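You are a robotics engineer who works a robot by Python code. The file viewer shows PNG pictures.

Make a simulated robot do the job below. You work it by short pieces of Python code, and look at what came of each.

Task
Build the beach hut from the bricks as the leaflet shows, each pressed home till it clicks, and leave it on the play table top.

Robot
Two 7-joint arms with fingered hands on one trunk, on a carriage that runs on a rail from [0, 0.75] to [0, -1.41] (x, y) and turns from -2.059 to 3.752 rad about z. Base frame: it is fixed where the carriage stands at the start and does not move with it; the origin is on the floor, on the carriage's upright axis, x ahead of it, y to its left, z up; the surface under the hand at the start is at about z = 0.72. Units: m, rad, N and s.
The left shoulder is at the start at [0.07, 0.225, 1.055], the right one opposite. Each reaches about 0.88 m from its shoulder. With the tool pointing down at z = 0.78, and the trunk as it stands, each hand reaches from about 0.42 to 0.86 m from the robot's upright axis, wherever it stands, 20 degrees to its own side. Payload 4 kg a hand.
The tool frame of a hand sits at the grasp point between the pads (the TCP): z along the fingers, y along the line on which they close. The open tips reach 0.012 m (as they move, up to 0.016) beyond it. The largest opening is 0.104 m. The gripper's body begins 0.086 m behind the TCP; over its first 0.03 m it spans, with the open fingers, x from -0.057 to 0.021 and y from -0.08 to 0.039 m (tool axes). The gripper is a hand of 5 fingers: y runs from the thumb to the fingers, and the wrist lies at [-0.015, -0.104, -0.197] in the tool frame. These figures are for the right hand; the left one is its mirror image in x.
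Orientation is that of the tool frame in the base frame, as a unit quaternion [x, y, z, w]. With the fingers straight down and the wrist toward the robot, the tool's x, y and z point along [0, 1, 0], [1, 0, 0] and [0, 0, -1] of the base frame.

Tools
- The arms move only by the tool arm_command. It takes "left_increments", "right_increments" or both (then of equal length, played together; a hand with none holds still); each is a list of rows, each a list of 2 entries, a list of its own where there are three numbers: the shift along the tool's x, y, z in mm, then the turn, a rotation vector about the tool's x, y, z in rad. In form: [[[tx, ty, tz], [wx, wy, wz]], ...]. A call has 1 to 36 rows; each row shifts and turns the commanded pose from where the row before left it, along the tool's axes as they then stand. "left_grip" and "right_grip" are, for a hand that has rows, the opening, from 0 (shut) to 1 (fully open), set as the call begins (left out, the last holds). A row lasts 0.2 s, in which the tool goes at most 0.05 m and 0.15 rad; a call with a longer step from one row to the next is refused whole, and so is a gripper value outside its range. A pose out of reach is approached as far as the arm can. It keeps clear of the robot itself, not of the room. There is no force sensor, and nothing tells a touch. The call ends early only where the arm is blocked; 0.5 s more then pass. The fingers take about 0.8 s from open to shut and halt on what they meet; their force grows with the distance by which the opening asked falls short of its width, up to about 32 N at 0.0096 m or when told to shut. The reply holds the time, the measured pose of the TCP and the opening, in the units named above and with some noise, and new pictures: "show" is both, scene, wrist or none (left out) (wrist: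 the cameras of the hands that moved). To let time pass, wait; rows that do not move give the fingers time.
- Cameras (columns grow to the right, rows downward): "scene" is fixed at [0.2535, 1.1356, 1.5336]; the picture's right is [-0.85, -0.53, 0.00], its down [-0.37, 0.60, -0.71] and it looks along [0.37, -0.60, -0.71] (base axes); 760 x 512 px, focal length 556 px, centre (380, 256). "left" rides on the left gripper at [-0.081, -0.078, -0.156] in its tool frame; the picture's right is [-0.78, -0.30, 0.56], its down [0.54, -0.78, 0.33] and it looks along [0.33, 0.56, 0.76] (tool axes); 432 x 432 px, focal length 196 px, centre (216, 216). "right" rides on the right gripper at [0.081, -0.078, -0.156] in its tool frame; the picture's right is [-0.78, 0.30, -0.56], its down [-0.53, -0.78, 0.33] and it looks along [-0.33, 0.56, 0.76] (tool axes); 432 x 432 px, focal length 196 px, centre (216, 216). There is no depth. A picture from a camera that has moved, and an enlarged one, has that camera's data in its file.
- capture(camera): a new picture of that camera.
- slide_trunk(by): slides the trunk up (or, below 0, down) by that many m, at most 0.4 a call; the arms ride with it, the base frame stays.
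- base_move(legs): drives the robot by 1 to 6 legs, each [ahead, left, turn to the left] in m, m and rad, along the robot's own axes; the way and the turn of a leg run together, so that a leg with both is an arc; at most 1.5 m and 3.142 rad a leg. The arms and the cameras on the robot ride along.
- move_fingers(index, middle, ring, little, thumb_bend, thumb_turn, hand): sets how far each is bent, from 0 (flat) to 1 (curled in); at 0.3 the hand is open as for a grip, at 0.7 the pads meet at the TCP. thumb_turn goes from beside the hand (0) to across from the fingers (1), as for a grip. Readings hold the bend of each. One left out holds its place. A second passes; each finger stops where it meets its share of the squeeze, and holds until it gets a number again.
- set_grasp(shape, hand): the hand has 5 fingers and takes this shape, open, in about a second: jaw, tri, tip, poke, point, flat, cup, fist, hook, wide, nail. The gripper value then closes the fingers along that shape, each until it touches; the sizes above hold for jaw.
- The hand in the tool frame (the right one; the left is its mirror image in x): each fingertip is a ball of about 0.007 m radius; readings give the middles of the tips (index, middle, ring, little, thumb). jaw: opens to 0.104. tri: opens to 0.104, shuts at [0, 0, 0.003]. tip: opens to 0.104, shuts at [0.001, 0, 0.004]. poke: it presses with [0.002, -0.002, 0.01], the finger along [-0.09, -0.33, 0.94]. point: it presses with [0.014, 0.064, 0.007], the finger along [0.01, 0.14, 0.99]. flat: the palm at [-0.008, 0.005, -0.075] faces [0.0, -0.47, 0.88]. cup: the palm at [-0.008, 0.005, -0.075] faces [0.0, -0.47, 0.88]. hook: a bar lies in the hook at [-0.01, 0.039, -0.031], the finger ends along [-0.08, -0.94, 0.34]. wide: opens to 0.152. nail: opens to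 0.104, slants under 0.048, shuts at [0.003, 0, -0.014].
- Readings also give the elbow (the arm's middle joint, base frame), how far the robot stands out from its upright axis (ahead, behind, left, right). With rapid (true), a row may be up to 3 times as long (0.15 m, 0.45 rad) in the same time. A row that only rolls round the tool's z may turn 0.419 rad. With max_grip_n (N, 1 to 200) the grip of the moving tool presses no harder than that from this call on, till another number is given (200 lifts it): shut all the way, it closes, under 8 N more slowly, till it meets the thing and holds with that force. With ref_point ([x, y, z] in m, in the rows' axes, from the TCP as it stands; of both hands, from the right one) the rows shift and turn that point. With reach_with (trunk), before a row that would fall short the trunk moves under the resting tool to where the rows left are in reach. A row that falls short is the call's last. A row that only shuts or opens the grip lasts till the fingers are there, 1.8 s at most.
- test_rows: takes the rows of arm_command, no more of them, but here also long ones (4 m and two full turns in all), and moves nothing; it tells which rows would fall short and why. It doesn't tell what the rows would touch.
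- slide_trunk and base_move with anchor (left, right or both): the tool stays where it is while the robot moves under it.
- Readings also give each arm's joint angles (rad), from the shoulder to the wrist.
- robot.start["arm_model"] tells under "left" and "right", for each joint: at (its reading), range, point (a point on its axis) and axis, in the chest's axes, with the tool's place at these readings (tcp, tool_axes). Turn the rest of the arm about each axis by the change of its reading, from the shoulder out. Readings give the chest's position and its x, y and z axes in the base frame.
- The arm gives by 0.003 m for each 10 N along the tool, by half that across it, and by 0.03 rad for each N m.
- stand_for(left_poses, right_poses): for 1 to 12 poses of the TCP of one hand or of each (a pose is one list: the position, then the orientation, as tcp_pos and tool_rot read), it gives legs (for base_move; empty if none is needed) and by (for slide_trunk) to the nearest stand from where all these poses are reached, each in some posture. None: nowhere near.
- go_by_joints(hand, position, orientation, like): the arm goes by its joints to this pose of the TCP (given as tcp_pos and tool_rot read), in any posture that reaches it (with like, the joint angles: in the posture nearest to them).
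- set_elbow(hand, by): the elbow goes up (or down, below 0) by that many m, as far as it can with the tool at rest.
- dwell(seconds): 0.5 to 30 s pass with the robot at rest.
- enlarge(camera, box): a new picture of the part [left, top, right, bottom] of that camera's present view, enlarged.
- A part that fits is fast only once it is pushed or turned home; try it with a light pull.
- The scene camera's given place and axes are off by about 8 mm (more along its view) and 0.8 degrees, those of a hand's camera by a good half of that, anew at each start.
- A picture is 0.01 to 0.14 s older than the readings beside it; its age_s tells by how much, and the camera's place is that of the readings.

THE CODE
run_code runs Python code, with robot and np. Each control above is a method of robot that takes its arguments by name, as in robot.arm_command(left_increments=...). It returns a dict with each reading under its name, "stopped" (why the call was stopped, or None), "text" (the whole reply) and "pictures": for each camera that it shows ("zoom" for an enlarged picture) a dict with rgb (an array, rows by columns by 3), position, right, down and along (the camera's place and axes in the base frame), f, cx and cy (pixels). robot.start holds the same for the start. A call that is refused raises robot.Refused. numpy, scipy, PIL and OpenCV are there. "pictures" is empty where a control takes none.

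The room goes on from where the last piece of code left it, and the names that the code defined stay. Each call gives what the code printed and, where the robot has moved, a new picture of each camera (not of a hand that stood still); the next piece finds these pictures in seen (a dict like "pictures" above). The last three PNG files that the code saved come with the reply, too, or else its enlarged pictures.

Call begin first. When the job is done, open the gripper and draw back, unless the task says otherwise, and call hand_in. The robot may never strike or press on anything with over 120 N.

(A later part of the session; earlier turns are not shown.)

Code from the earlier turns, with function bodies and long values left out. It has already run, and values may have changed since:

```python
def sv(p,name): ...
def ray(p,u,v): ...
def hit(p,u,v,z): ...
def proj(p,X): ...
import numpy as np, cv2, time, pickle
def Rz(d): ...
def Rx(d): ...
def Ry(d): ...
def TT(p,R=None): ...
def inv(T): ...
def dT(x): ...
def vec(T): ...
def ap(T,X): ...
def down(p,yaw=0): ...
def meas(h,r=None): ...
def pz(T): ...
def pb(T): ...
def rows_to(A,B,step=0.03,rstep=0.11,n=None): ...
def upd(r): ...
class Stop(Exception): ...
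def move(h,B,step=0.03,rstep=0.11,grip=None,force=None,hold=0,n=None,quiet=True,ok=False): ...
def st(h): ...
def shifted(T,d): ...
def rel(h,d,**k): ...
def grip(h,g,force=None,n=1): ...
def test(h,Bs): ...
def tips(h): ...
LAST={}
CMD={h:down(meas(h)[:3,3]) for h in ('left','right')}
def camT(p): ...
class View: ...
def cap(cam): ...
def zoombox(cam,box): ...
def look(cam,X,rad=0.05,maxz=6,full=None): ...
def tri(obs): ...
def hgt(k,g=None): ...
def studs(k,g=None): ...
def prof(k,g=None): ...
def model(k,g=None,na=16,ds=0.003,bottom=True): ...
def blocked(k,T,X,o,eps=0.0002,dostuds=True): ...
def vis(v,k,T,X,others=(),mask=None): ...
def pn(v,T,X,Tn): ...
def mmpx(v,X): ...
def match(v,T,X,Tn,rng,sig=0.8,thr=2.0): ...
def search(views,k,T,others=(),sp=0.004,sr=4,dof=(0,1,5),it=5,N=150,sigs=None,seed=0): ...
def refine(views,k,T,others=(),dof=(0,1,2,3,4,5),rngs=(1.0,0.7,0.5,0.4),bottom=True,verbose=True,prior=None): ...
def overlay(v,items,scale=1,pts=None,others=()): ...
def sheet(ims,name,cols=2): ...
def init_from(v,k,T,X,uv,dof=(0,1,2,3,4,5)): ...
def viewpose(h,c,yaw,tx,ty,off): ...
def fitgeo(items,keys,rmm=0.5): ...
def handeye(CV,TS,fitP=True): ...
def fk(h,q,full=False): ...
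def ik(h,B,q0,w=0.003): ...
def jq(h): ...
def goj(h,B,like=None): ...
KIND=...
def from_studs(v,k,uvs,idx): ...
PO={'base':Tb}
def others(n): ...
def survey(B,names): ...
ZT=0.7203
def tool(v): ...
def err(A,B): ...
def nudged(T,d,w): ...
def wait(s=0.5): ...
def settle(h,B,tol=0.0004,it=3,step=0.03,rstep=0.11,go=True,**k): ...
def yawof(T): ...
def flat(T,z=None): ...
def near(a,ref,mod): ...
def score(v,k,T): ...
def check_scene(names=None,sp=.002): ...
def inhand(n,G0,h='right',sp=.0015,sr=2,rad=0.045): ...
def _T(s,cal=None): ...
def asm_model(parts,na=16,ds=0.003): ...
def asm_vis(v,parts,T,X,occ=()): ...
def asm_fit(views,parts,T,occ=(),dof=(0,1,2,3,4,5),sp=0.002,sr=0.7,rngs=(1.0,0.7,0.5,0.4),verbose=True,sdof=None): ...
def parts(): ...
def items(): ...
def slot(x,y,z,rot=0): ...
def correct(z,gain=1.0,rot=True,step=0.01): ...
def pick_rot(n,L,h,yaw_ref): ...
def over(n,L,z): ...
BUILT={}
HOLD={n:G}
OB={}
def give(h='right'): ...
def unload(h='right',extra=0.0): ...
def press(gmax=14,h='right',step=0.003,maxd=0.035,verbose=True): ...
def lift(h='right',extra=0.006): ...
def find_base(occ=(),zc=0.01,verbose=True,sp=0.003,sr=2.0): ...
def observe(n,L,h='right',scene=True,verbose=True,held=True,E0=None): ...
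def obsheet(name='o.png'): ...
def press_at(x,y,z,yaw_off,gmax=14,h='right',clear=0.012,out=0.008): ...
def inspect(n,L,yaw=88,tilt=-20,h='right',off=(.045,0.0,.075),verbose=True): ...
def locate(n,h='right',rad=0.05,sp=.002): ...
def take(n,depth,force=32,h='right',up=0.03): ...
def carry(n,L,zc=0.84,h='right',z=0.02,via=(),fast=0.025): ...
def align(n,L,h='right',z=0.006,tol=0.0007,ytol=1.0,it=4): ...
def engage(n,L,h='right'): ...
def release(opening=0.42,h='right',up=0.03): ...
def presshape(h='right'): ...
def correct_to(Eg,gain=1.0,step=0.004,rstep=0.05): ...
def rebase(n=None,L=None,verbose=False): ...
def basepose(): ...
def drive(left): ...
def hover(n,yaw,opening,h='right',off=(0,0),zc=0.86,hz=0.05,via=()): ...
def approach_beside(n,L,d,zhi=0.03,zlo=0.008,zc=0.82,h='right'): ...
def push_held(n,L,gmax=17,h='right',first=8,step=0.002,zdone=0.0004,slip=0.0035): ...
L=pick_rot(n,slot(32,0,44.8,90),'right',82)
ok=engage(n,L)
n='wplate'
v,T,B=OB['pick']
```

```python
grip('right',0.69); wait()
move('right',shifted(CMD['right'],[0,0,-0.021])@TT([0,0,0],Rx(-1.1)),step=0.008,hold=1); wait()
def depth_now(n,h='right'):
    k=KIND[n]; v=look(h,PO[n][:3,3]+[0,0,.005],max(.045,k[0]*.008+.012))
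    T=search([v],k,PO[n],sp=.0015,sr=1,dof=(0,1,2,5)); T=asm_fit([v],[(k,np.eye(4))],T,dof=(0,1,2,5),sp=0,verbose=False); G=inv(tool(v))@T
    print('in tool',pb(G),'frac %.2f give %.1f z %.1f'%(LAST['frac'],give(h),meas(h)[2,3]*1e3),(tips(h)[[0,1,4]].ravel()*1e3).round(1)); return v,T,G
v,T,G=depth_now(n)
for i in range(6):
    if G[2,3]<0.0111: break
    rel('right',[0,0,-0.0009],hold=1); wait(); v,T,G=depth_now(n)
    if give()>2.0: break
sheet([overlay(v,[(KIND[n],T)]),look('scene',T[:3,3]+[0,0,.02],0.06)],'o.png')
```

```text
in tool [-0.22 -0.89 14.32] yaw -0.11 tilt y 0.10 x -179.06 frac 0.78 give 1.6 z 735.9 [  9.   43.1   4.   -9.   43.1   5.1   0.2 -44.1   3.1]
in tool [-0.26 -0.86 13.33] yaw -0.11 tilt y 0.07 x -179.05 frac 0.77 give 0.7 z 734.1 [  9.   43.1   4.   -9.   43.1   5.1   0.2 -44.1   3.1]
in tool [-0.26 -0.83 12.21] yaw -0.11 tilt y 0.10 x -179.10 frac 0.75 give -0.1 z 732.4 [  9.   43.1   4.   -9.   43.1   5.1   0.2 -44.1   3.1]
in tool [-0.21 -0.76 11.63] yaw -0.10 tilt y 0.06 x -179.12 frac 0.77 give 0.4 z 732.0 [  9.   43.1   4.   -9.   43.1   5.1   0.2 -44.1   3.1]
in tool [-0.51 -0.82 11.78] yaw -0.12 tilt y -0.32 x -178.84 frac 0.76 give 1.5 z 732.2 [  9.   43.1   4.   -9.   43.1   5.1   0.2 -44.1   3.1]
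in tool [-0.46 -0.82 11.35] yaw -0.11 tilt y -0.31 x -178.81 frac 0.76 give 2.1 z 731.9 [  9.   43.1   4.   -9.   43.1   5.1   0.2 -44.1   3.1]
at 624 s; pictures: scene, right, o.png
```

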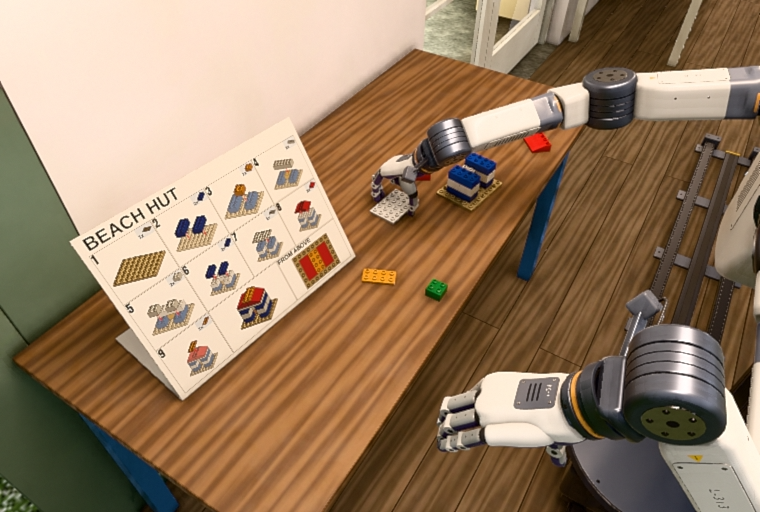

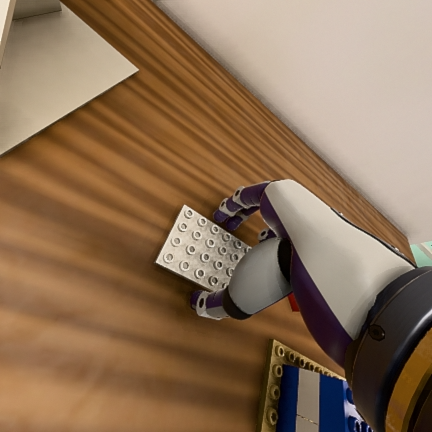

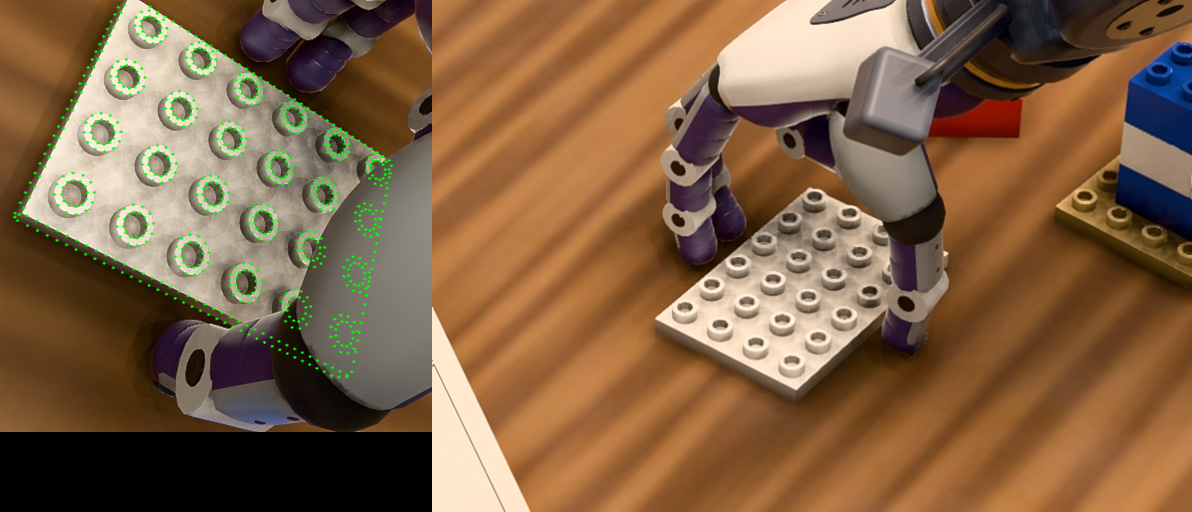

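```python
rel('right',[0,0,0.0007],hold=1)
grip('right',0,force=10); wait(); st('right')
v,T,G=depth_now(n)
rel('right',[0,0,0.012],step=0.003,hold=1); wait(); st('right')
v2,T2,G2=inhand(n,G,rad=0.06); print(tips('right')[[0,1,4]]*1e3)
sheet([overlay(v2,[(KIND[n],T2)]),look('scene',T2[:3,3]+[0,0,.02],0.06)],'o.png')
```

```text
right cmd [726.0 298.4 730.5] yaw -5.34 tilt y -1.10 x -0.00 | meas [723.8 299.4 732.3] yaw -5.36 tilt y -1.20 x 0.46 gap 0.0574 t 626.2
in tool [-0.59 -5.93 11.58] yaw 0.13 tilt y -0.30 x -178.73 frac 0.72 give 1.8 z 732.3 [  8.9  31.1   2.5  -9.2  32.2   2.9   0.1 -41.6   3. ]
right cmd [726.0 298.4 742.5] yaw -5.34 tilt y -1.10 x -0.00 | meas [723.9 298.7 743.2] yaw -5.43 tilt y -1.29 x 0.22 gap 0.0139 t 628.1
  fit (6, 4, 'p') [723.15 298.57 721.15] yaw 84.91 tilt y 0.83 x -0.28 | right 550/933 med 0.31
in tool [-0.51 -2.69 22.29] yaw -0.45 tilt y -0.44 x -178.96
[[  8.   11.5   3.7]
 [ -8.7  11.3   3.9]
 [  0.1 -16.7   3.7]]
at 628 s; pictures: scene, right, o.png
```

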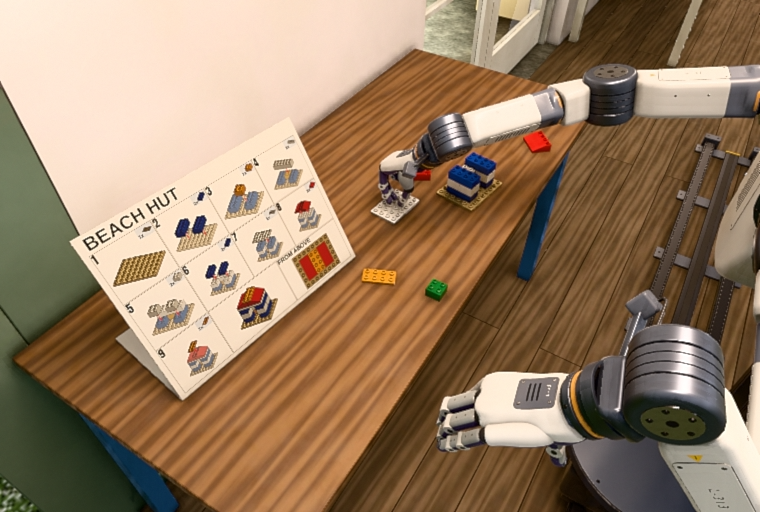

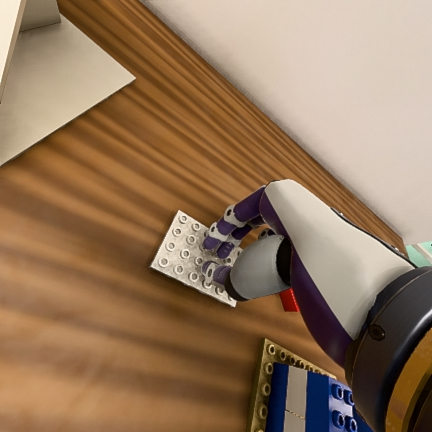

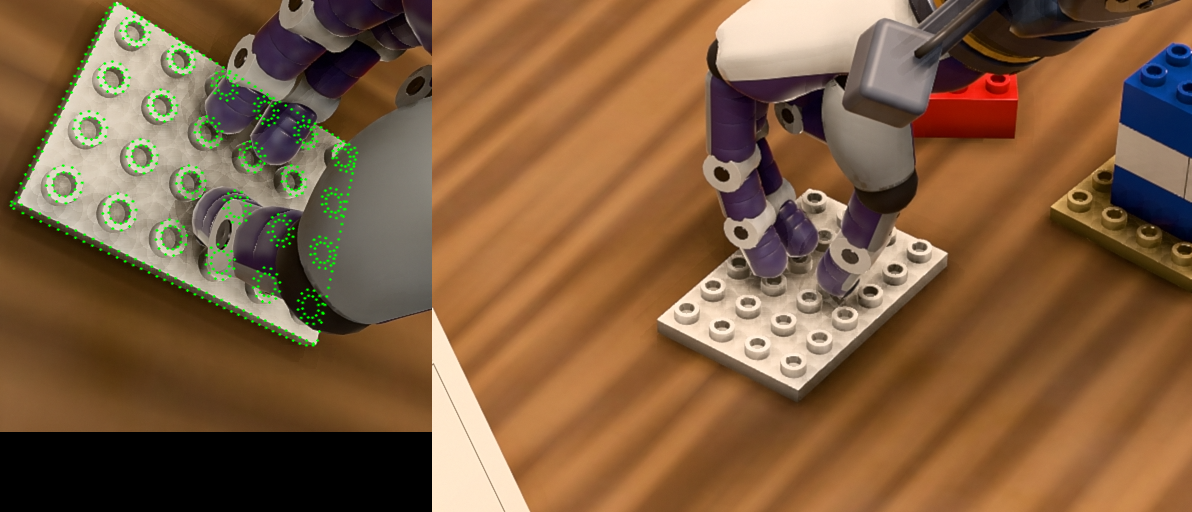

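```python
rel('right',[0,0,0.012],step=0.006); grip('right',0.70); wait()
PO[n]=flat(T2,ZT)
hover(n,-5,0.70,zc=0.757,hz=0.035)
move('right',shifted(CMD['right'],[0,0,-0.0215])@TT([0,0,0],Rx(-0.3)),step=0.008,hold=1); wait()
v,T,G=depth_now(n)
rel('right',[0,0,-(G[2,3]-0.0126)],hold=1); wait(); v,T,G=depth_now(n)
grip('right',0,force=3); wait(); st('right'); v,T,G=depth_now(n); PO[n]=flat(T,ZT)
for i in range(3):
    rel('right',[0,0,-0.002],hold=1); wait(); v,T,G=depth_now(n)
sheet([overlay(v,[(KIND[n],T)]),look('scene',T[:3,3]+[0,0,.02],0.06)],'o.png')
```

```text
right cmd [723.3 298.6 755.3] yaw -5.00 tilt y 0.00 x 0.00 | meas [722.1 299.7 755.3] yaw -4.94 tilt y -0.24 x 0.09 gap 0.0705 t 633.2
  asm [722.24 297.96 720.31] yaw 85.09 tilt y 0.00 x 0.00 | right 819/933 med 0.19
  in tool [-0.90 0.52 35.22] yaw 0.01 tilt y 0.04 x -179.94
  asm [722.68 299.22 721.67] yaw 85.11 tilt y 0.00 x 0.00 | right 818/932 med 0.18
  in tool [-0.06 -0.11 35.19] yaw 0.03 tilt y -0.03 x -179.85
in tool [-0.18 -0.11 13.57] yaw 0.08 tilt y -0.10 x -179.71 frac 0.78 give -0.1 z 733.5 [  8.7  43.9   4.4  -8.9  43.1   5.    0.  -44.5   2.5]
in tool [-0.12 -0.09 12.60] yaw 0.04 tilt y 0.01 x -179.81 frac 0.77 give 0.6 z 733.2 [  8.7  43.9   4.4  -8.9  43.1   5.    0.  -44.5   2.5]
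right cmd [723.7 297.6 732.6] yaw -5.01 tilt y -0.24 x 0.04 | meas [721.5 299.9 733.3] yaw -4.78 tilt y -0.24 x 0.09 gap 0.0568 t 638.5
in tool [-0.14 -1.19 13.50] yaw -0.05 tilt y 0.01 x -179.81 frac 0.74 give 0.7 z 733.3 [  8.7  35.2   3.   -9.   36.1   4.   -0.3 -36.1   3.1]
in tool [-0.16 -1.26 13.00] yaw -0.03 tilt y -0.04 x -179.74 frac 0.76 give 2.2 z 732.8 [  8.7  35.2   3.   -9.   36.1   4.   -0.3 -36.1   3.1]
in tool [-0.24 -1.33 12.04] yaw -0.12 tilt y -0.08 x -179.72 frac 0.74 give 4.9 z 733.5 [  8.7  35.2   3.   -8.8  36.5   3.8   0.4 -37.2   2.9]
in tool [-0.19 -1.41 11.27] yaw -0.04 tilt y -0.08 x -179.53 frac 0.75 give 5.5 z 732.1 [  8.4  36.9   4.1  -8.8  36.5   3.8   1.8 -36.5   3.8]
at 642 s; pictures: scene, right, o.png
```

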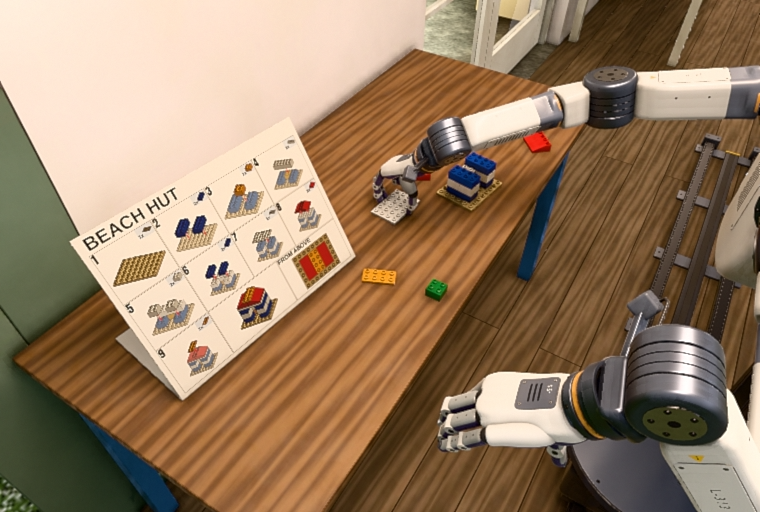

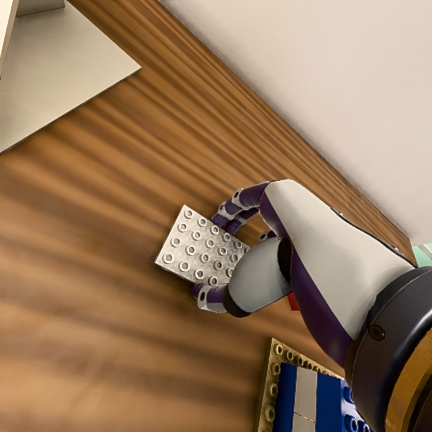

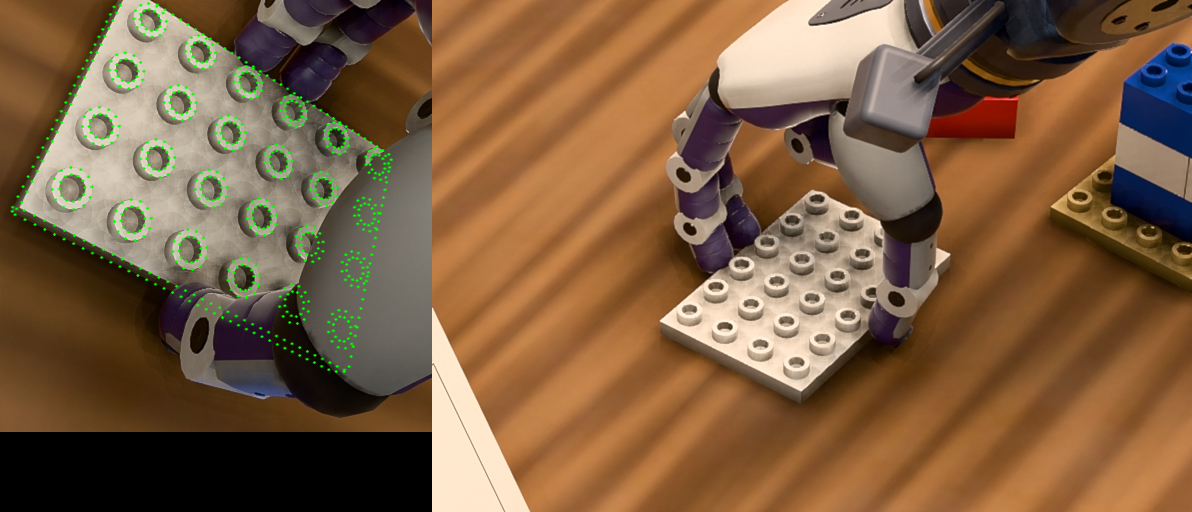

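```python
grip('right',0,force=6); wait(); v,T,G=depth_now(n)
rel('right',[0,0,0.0045],step=0.0015,hold=1); wait(); v,T,G=depth_now(n)
rel('right',[0,0,0.004],step=0.0015,hold=1); wait(); st('right')
v2,T2,G2=inhand(n,G,rad=0.06); print(tips('right')[[0,1,4]]*1e3)
sheet([overlay(v2,[(KIND[n],T2)]),look('scene',T2[:3,3]+[0,0,.02],0.06)],'o.png')
```

```text
in tool [-0.24 -1.28 11.46] yaw -0.03 tilt y -0.09 x -179.56 frac 0.73 give 5.7 z 732.3 [  8.8  36.2   3.9  -8.8  36.5   3.8   1.8 -36.5   3.8]
in tool [-0.37 -0.93 12.81] yaw -0.07 tilt y -0.13 x -179.68 frac 0.74 give 2.0 z 733.1 [  8.8  36.2   3.9  -8.9  35.7   3.6   1.4 -34.8   3.4]
right cmd [723.7 297.6 735.1] yaw -5.01 tilt y -0.24 x 0.04 | meas [723.3 299.1 737.0] yaw -4.94 tilt y -0.32 x 0.18 gap 0.0486 t 645.8
  fit (6, 4, 'p') [721.14 299.90 721.35] yaw 85.41 tilt y 0.13 x -0.11 | right 677/931 med 0.23
in tool [-0.21 -1.80 16.23] yaw -0.30 tilt y -0.22 x -179.81
[[  7.5  33.6   4.9]
 [ -8.1  33.5   4. ]
 [  0.2 -30.7   3. ]]
at 646 s; pictures: scene, right, o.png
```

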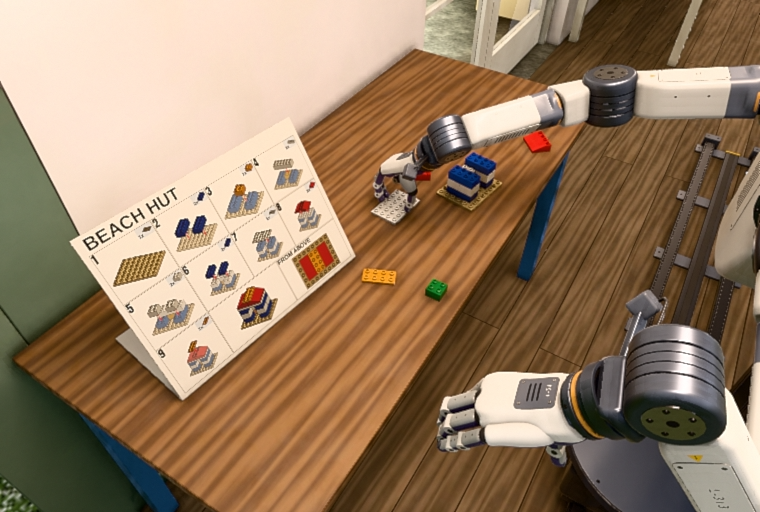

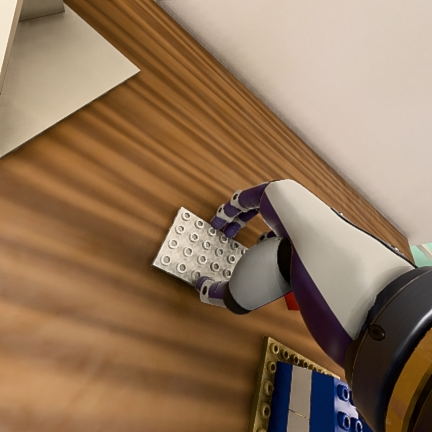

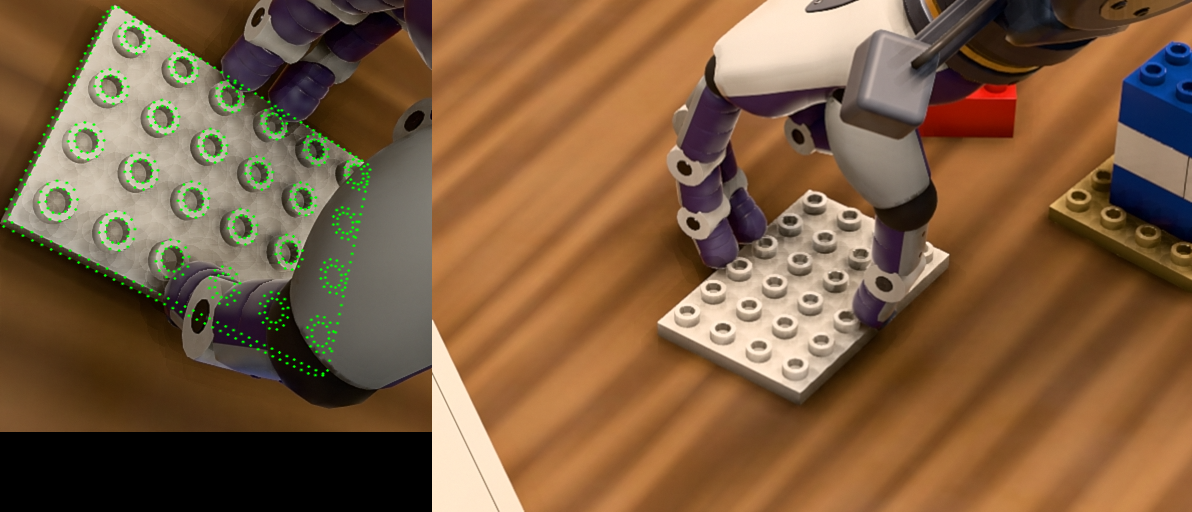

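```python
grip('right',0.70); wait(); rel('right',[0,0,0.025],step=0.01,hold=1); wait()
PO[n]=flat(T2,ZT); v,T=locate(n); PO[n]=flat(T,ZT)
vs=look('scene',[0.475,0.29,0.72],0.05)
im=overlay(vs,[],pts=[[x,y,0.7203] for x in(0.470,0.475,0.480) for y in (0.22,0.26,0.30,0.34)])
for y in (0.27,0.30,0.33):
    print(y,test('right',[down([0.72,0.285,0.742],-5),down([0.60,0.31,0.742],50),down([0.50,y,0.742],90),down([0.455,y,0.76],90),down([0.455,y,0.725],90)]).split('\n')[0])
sheet([cv2.resize(im,None,fx=2,fy=2,interpolation=cv2.INTER_CUBIC)],'o.png')
```

```text
asm [719.84 298.67 720.99] yaw 85.47 tilt y 0.00 x 0.00 | right 831/933 med 0.18
0.27 every row is in reach
0.3 every row is in reach
0.33 every row is in reach
at 649 s; pictures: scene, right, o.png
```

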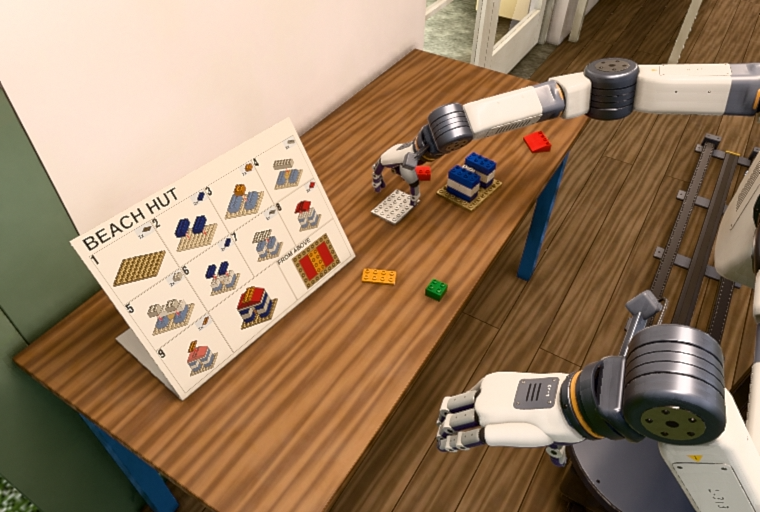

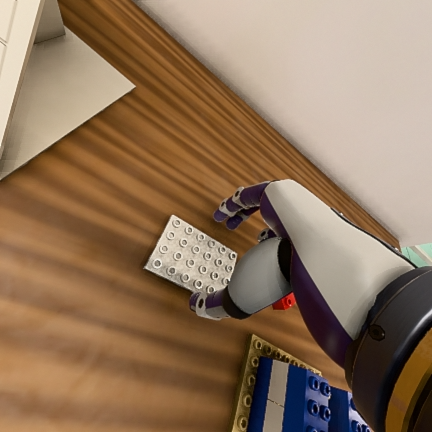

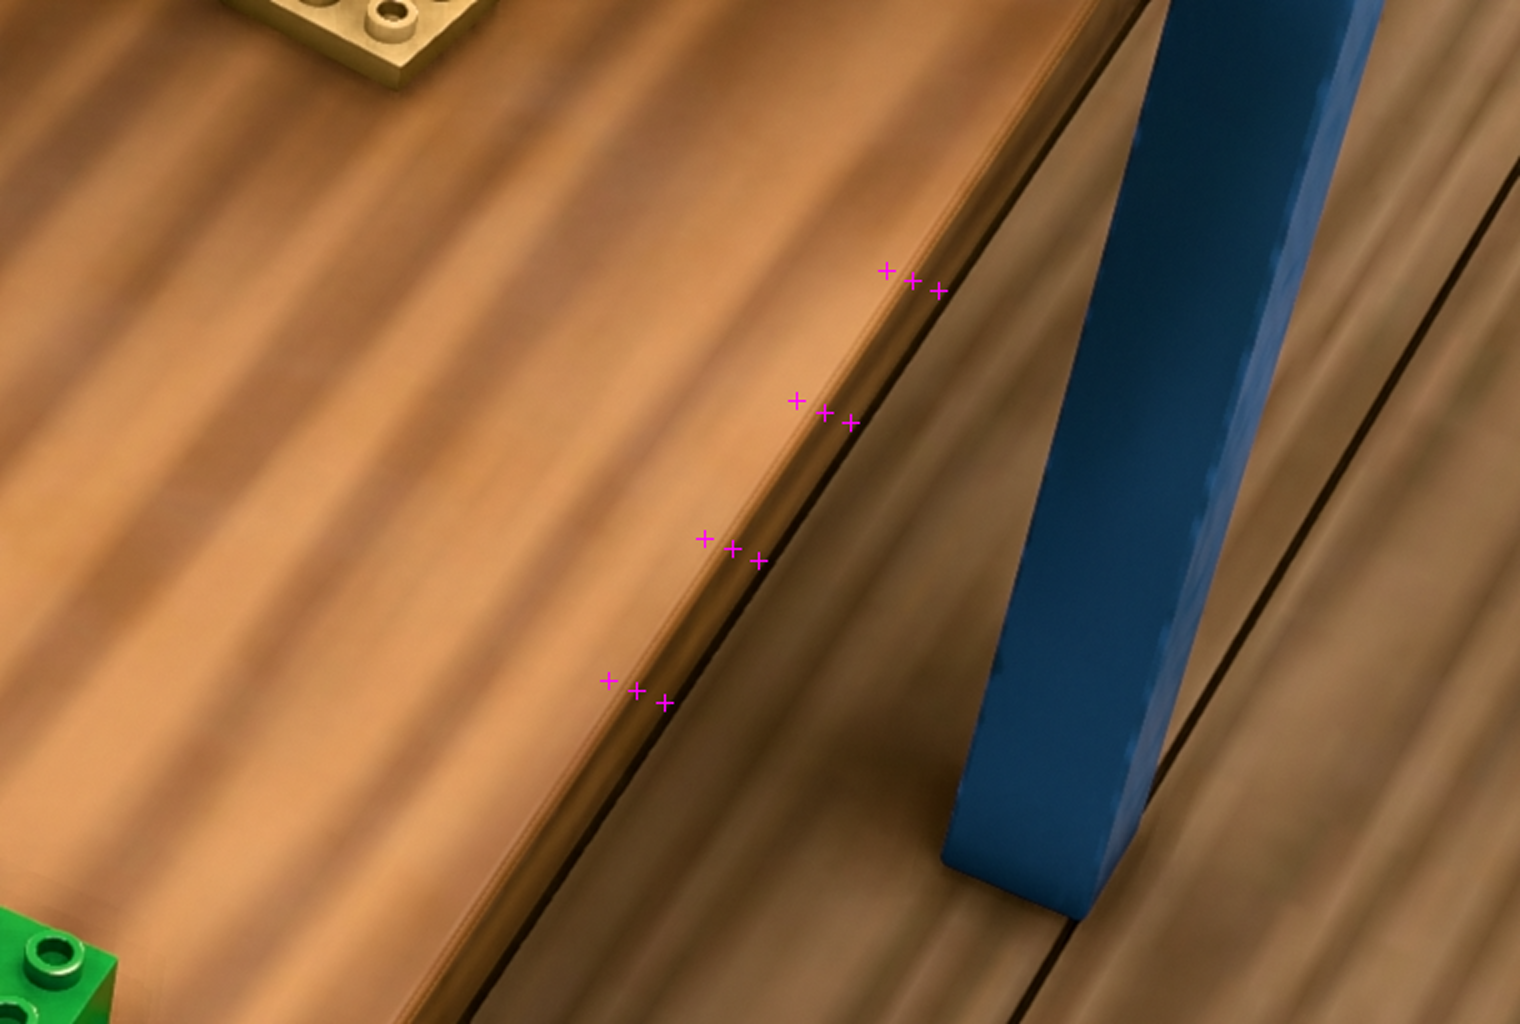

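```python
hover(n,-5,0.245,zc=0.76,hz=0.032,off=(0.016,0.004))
print(tips('right')[[0,1,4]]*1e3)
v,T,B=OB['pick']; G=inv(tool(v))@T
move('right',shifted(CMD['right'],[0,0,-(G[2,3]-0.023)])@TT([0,0,0],Rx(-0.8)),step=0.005,hold=1); wait(); v,T,G=depth_now(n); g0=give()
for i in range(5):
    rel('right',[0,0,-0.0015],hold=1); wait(); v,T,G=depth_now(n)
    if give()>g0+2.2: break
HOLD[n]=G
sheet([overlay(v,[(KIND[n],T)]),look('scene',T[:3,3]+[0,0,.02],0.06)],'o.png')
```

```text
right cmd [714.6 283.0 752.3] yaw -4.53 tilt y 0.00 x 0.00 | meas [713.8 284.1 752.6] yaw -4.37 tilt y -0.24 x 0.09 gap 0.0256 t 651.7
  asm [721.47 299.27 719.88] yaw 85.48 tilt y 0.00 x 0.00 | right 738/917 med 0.19
  in tool [15.55 5.70 31.77] yaw 0.19 tilt y -0.02 x -179.81
  asm [721.01 299.35 721.15] yaw 85.39 tilt y 0.00 x 0.00 | right 755/924 med 0.20
  in tool [16.10 4.14 31.69] yaw 0.19 tilt y -0.01 x -179.75
[[  8.7  20.2   3.4]
 [ -9.7  20.4   3.7]
 [ -0.3 -20.7   2.5]]
in tool [15.50 4.24 23.06] yaw 0.15 tilt y -0.33 x -179.49 frac 0.80 give -0.1 z 743.8 [  8.7  20.2   3.4  -9.7  20.4   3.7  -0.3 -20.7   2.5]
in tool [15.54 4.20 21.96] yaw 0.14 tilt y -0.30 x -179.46 frac 0.77 give -1.4 z 741.0 [  8.7  20.2   3.4  -9.7  20.4   3.7  -0.3 -20.7   2.5]
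in tool [15.42 4.39 21.39] yaw 0.08 tilt y -0.31 x -179.45 frac 0.77 give 1.6 z 742.5 [  8.7  20.2   3.4  -9.7  20.4   3.7  -0.3 -20.7   2.5]
in tool [14.62 3.75 19.97] yaw -0.03 tilt y -0.30 x -179.37 frac 0.76 give 0.2 z 739.6 [  8.7  20.2   3.4  -9.7  20.4   3.7  -0.3 -20.7   2.5]
in tool [14.61 3.51 19.83] yaw -0.04 tilt y -0.36 x -179.26 frac 0.77 give 1.5 z 739.4 [  8.7  20.2   3.4  -9.7  20.4   3.7  -0.3 -20.7   2.5]
in tool [14.55 3.28 19.68] yaw -0.08 tilt y -0.38 x -179.22 frac 0.77 give 4.2 z 740.6 [  8.7  20.2   3.4  -9.7  20.4   3.7  -0.3 -20.7   2.5]
at 660 s; pictures: scene, right, o.png
```

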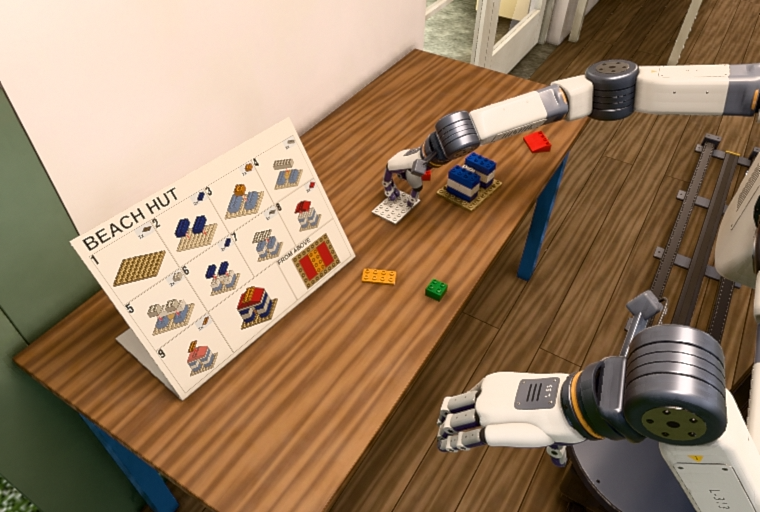

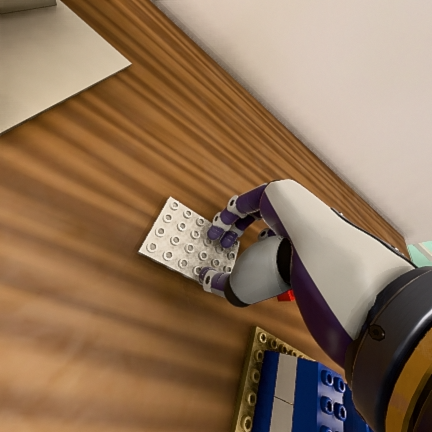

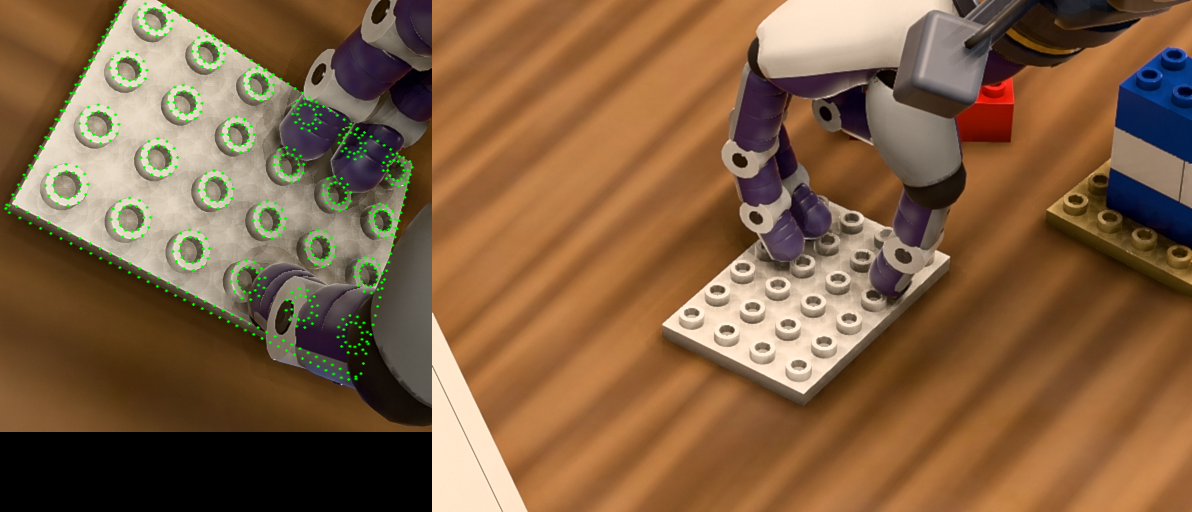

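```python
def drag_to(n,x,y,yaw,step=0.008,rstep=0.06):
    T=PO[n]; Tg=TT([x,y,T[2,3]],Rz(yaw)); B=Tg@inv(T)@CMD['right']
    tx=test('right',B)
    if 'every row' not in tx: raise Stop(tx)
    move('right',B,step=step,rstep=rstep,hold=1); wait(); st('right')
    PO[n]=flat(meas('right')@HOLD[n],ZT); v,T,G=depth_now(n); HOLD[n]=G; PO[n]=flat(T,ZT); print(pb(T))
    if LAST['frac']<0.55: sheet([overlay(v,[(KIND[n],T)])],'o.png'); raise Stop('lost')
    return v,T
PO[n]=flat(T,ZT)
v,T=drag_to(n,0.68,0.325,110)
v,T=drag_to(n,0.61,0.33,150)
v,T=drag_to(n,0.54,0.32,180)
sheet([overlay(v,[(KIND[n],T)]),look('scene',T[:3,3]+[0,0,.02],0.06)],'o.png')
```

```text
right cmd [682.0 308.5 736.4] yaw 19.74 tilt y -0.61 x -0.02 | meas [681.6 307.7 738.5] yaw 20.04 tilt y -0.89 x -0.08 gap 0.0259 t 662.4
in tool [10.66 6.01 18.74] yaw 4.57 tilt y 0.16 x -179.07 frac 0.33 give 2.1 z 738.5 [  8.7  20.2   3.4  -7.9  18.8   4.3   0.3 -20.5   3.2]
[683.98 322.47 719.70] yaw 105.48 tilt y 0.00 x 0.00
Traceback (most recent call last):
  File "code77", line 11, in <module>
    v,T=drag_to(n,0.68,0.325,110)
        ~~~~~~~^^^^^^^^^^^^^^^^^^
  File "code77", line 8, in drag_to
    if LAST['frac']<0.55: sheet([overlay(v,[(KIND[n],T)])],'o.png'); raise Stop('lost')
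                                                                     ^^^^^^^^^^^^^^^^^^
Stop: lost
at 662 s; pictures: scene, right, o.png
```

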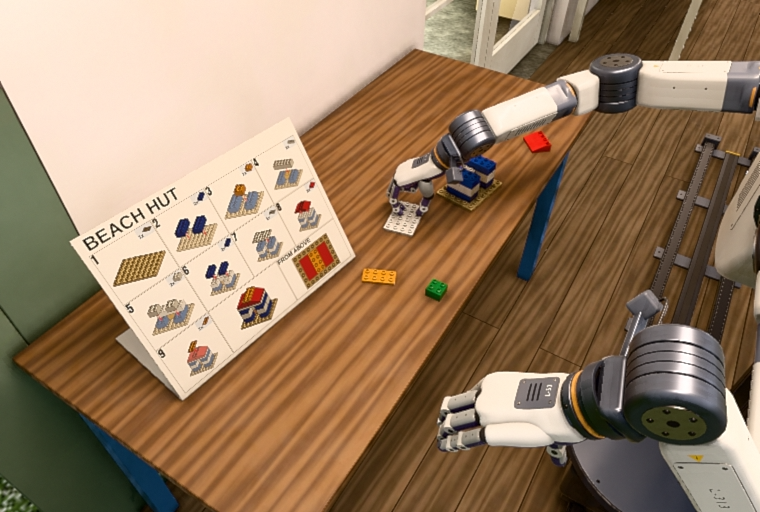

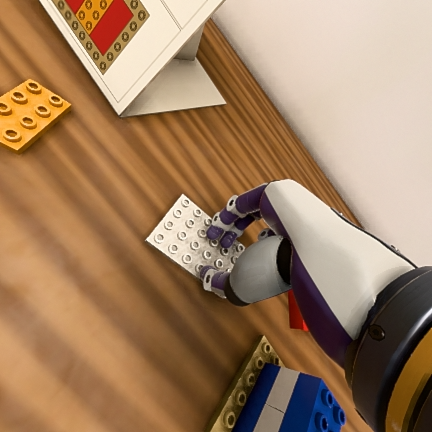

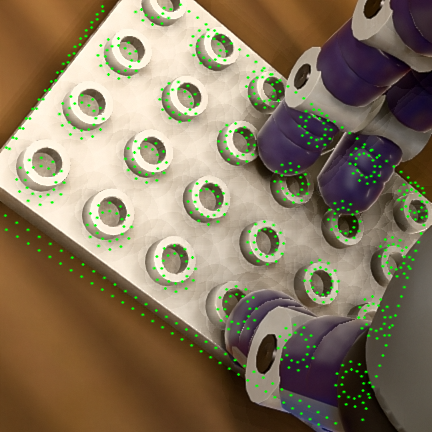

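```python
def depth_now(n,h='right'):
    k=KIND[n]; v=look(h,PO[n][:3,3]+[0,0,.005],max(.045,k[0]*.008+.018)); best=None
    for sp,sr,N in((.0015,1,150),(.003,4,400),(.004,8,900)):
        T=search([v],k,PO[n],sp=sp,sr=sr,dof=(0,1,5),N=N,it=6); T=search([v],k,T,sp=.001,sr=.5,dof=(0,1,2,5),it=3)
        T=asm_fit([v],[(k,np.eye(4))],T,dof=(0,1,2,5),sp=0,verbose=False)
        if best is None or LAST['frac']>best[0]: best=(LAST['frac'],T)
        if best[0]>0.62: break
    LAST['frac'],T=best; G=inv(tool(v))@T
    print('in tool',pb(G),'frac %.2f give %.1f z %.1f'%(LAST['frac'],give(h),meas(h)[2,3]*1e3),(tips(h)[[0,1,4]].ravel()*1e3).round(1)); return v,T,G
v,T,G=depth_now(n); HOLD[n]=G; PO[n]=flat(T,ZT); print(pb(T))
if LAST['frac']>0.55:
    rel('right',[0,0,-0.001])
    v,T=drag_to(n,0.63,0.33,135)
sheet([overlay(v,[(KIND[n],T)]),look('scene',T[:3,3]+[0,0,.02],0.06)],'o.png')
```

```text
in tool [10.00 6.89 18.40] yaw 8.46 tilt y 0.10 x -179.07 frac 0.71 give 2.1 z 738.5 [  8.7  20.2   3.4  -7.9  18.8   4.3   0.3 -20.5   3.2]
[685.03 322.15 720.06] yaw 101.59 tilt y 0.00 x 0.00
right cmd [635.0 316.9 735.4] yaw 53.16 tilt y -0.61 x -0.02 | meas [635.5 317.0 739.3] yaw 53.28 tilt y -1.20 x -0.33 gap 0.0267 t 666.4
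in tool [10.06 7.87 18.30] yaw 10.27 tilt y 0.03 x -178.74 frac 0.74 give 3.9 z 739.3 [  9.3  18.6   4.2  -8.6  19.7   3.4   0.7 -19.6   2.6]
[632.98 331.15 721.41] yaw 132.94 tilt y 0.00 x 0.00
at 666 s; pictures: scene, right, o.png
```

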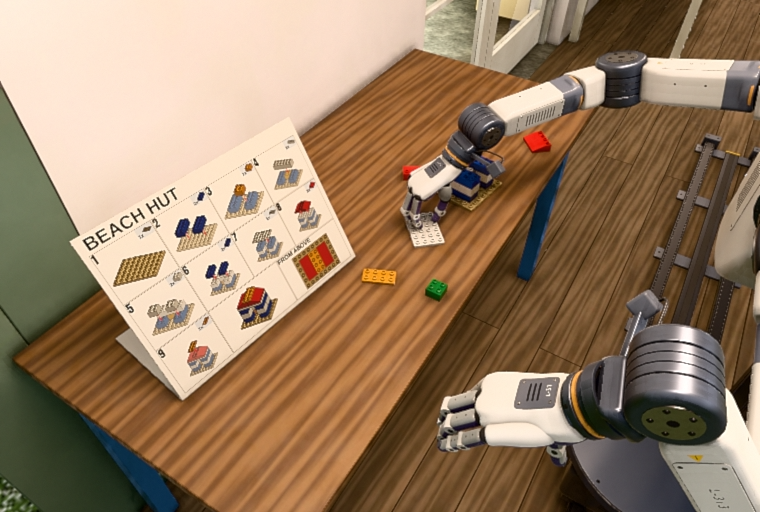

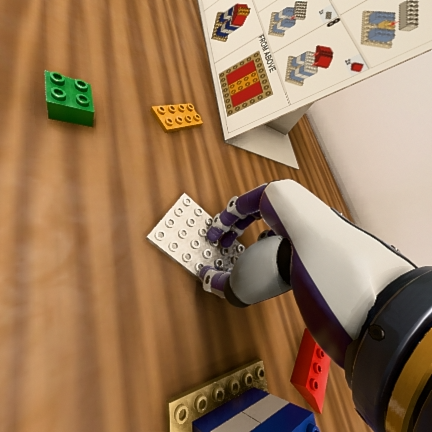

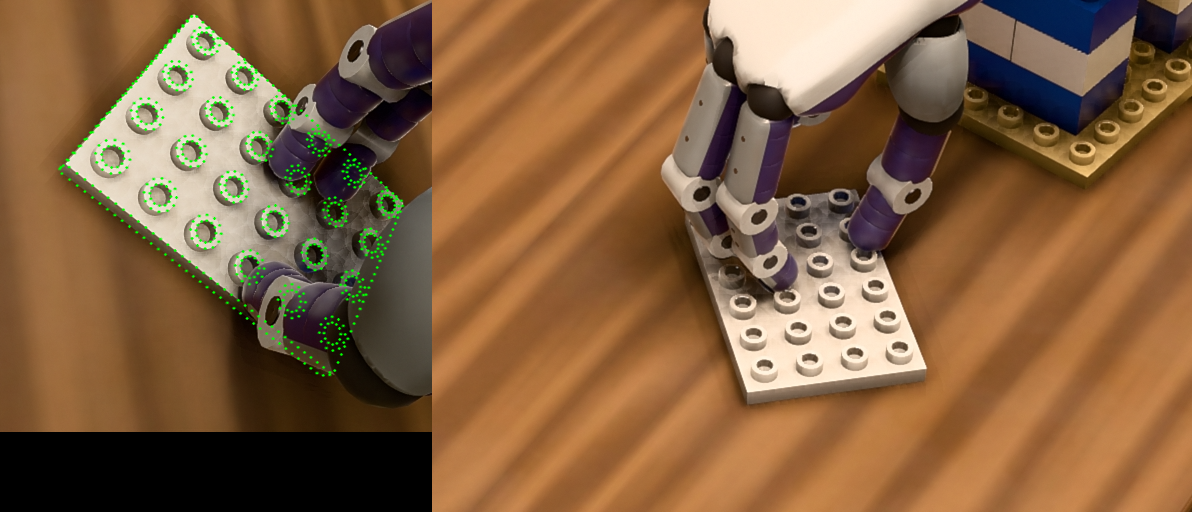

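```python
v,T=drag_to(n,0.56,0.32,170)
v,T=drag_to(n,0.52,0.305,180)
vs=look('scene',T[:3,3]+[0,0,.02],0.06)
sheet([overlay(v,[(KIND[n],T)],pts=[[x,y,0.7203] for x in(0.4745,0.479) for y in (0.22,0.26,0.30,0.34)]),vs],'o.png'); print(jq('right'))
```

```text
right cmd [570.2 309.8 735.4] yaw 90.22 tilt y -0.61 x -0.02 | meas [569.9 311.1 738.0] yaw 90.12 tilt y -1.26 x -0.23 gap 0.0265 t 669.9
in tool [9.78 7.79 18.05] yaw 9.60 tilt y 0.30 x -178.85 frac 0.72 give 2.6 z 738.0 [  8.3  18.6   3.   -8.9  20.2   3.8   0.  -19.6   3.6]
[560.38 318.36 721.91] yaw 170.48 tilt y 0.00 x 0.00
right cmd [531.1 298.2 735.4] yaw 99.74 tilt y -0.61 x -0.02 | meas [530.7 300.1 737.7] yaw 99.76 tilt y -0.91 x -0.08 gap 0.0256 t 672.4
in tool [9.67 7.35 18.22] yaw 7.97 tilt y 0.09 x -179.10 frac 0.69 give 2.3 z 737.7 [  8.8  17.8   3.5  -7.8  20.    4.4   0.  -19.7   3.1]
[519.97 305.50 722.17] yaw -178.09 tilt y 0.00 x 0.00
[ 1.23   0.255 -1.421  1.314  1.71  -1.059 -0.836]
at 672 s; pictures: scene, right, o.png
```

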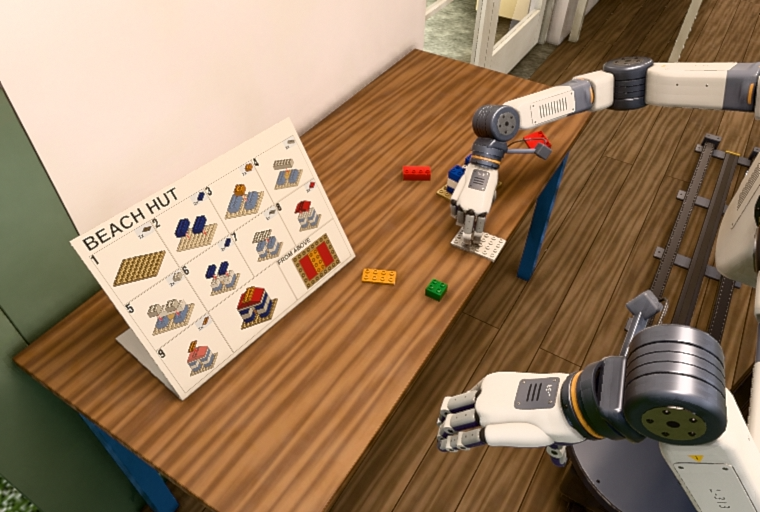

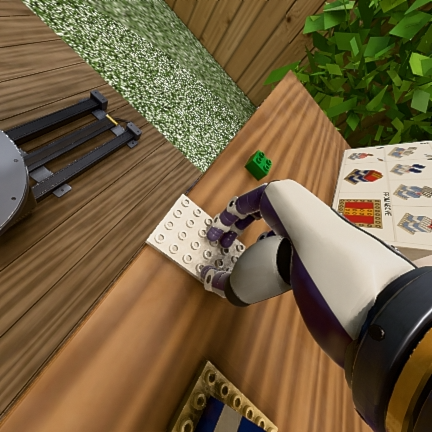

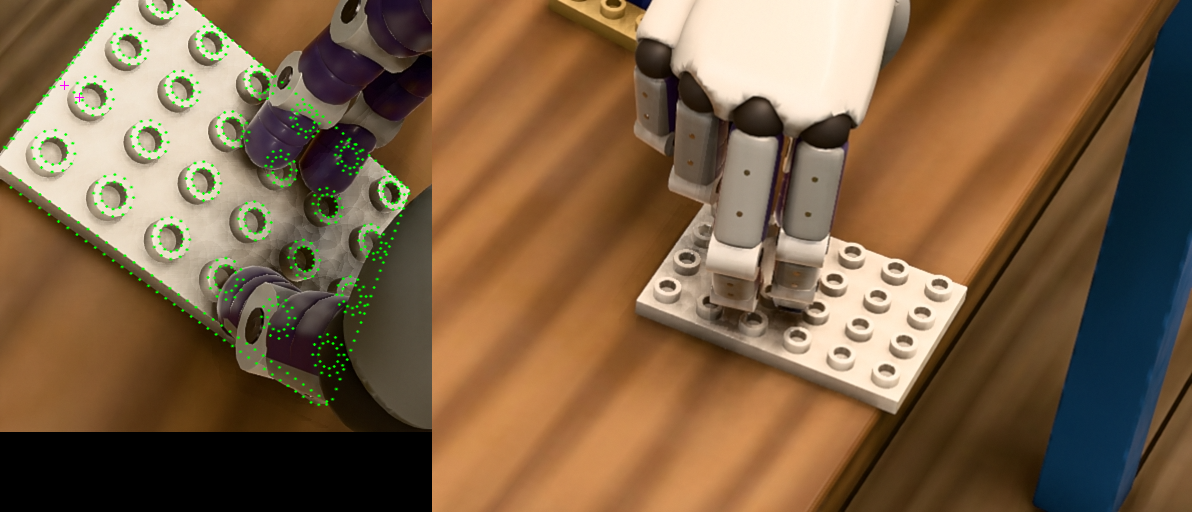

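```python
v,T=drag_to(n,0.4895,0.305,180,step=0.005)
rel('right',[0,0,0.004],step=0.0015,hold=1); rel('right',[0,0,0.006],step=0.002,hold=1); rel('right',[0,0,0.012],step=0.005,hold=1); wait()
v,T,G=depth_now(n); PO[n]=flat(T,ZT); print(pb(T))
vs=look('scene',T[:3,3]+[0,0,.02],0.06); Ts=refine([vs],KIND[n],search([vs],KIND[n],PO[n],sp=.001,sr=1),dof=(0,1,5))
sheet([overlay(v,[(KIND[n],T)],pts=[[x,y,T[2,3]] for x in(0.4745,0.479) for y in (0.24,0.26,0.35)]),vs],'o.png')
```

```text
right cmd [500.4 297.3 735.4] yaw 97.83 tilt y -0.61 x -0.02 | meas [500.6 297.3 738.0] yaw 97.68 tilt y -0.91 x -0.18 gap 0.0246 t 675.0
in tool [8.61 6.43 18.11] yaw 5.48 tilt y 0.22 x -179.07 frac 0.72 give 2.6 z 738.0 [  7.9  16.8   4.   -7.3  19.    3.8  -2.2 -19.7   1.9]
[491.02 303.85 721.03] yaw -177.78 tilt y 0.00 x 0.00
in tool [9.79 5.81 35.22] yaw 7.23 tilt y 0.06 x -179.29 frac 0.77 give -1.9 z 755.5 [  9.3  19.1   4.2  -9.1  19.5   4.4  -0.2 -19.8   1.1]
[490.11 303.44 721.98] yaw -179.50 tilt y 0.00 x 0.00
  fit (6, 4, 'p') [488.72 303.16 720.30] yaw -179.59 tilt y 0.00 x 0.00 | scene 697/921 med 0.46
at 679 s; pictures: scene, right, o.png
```

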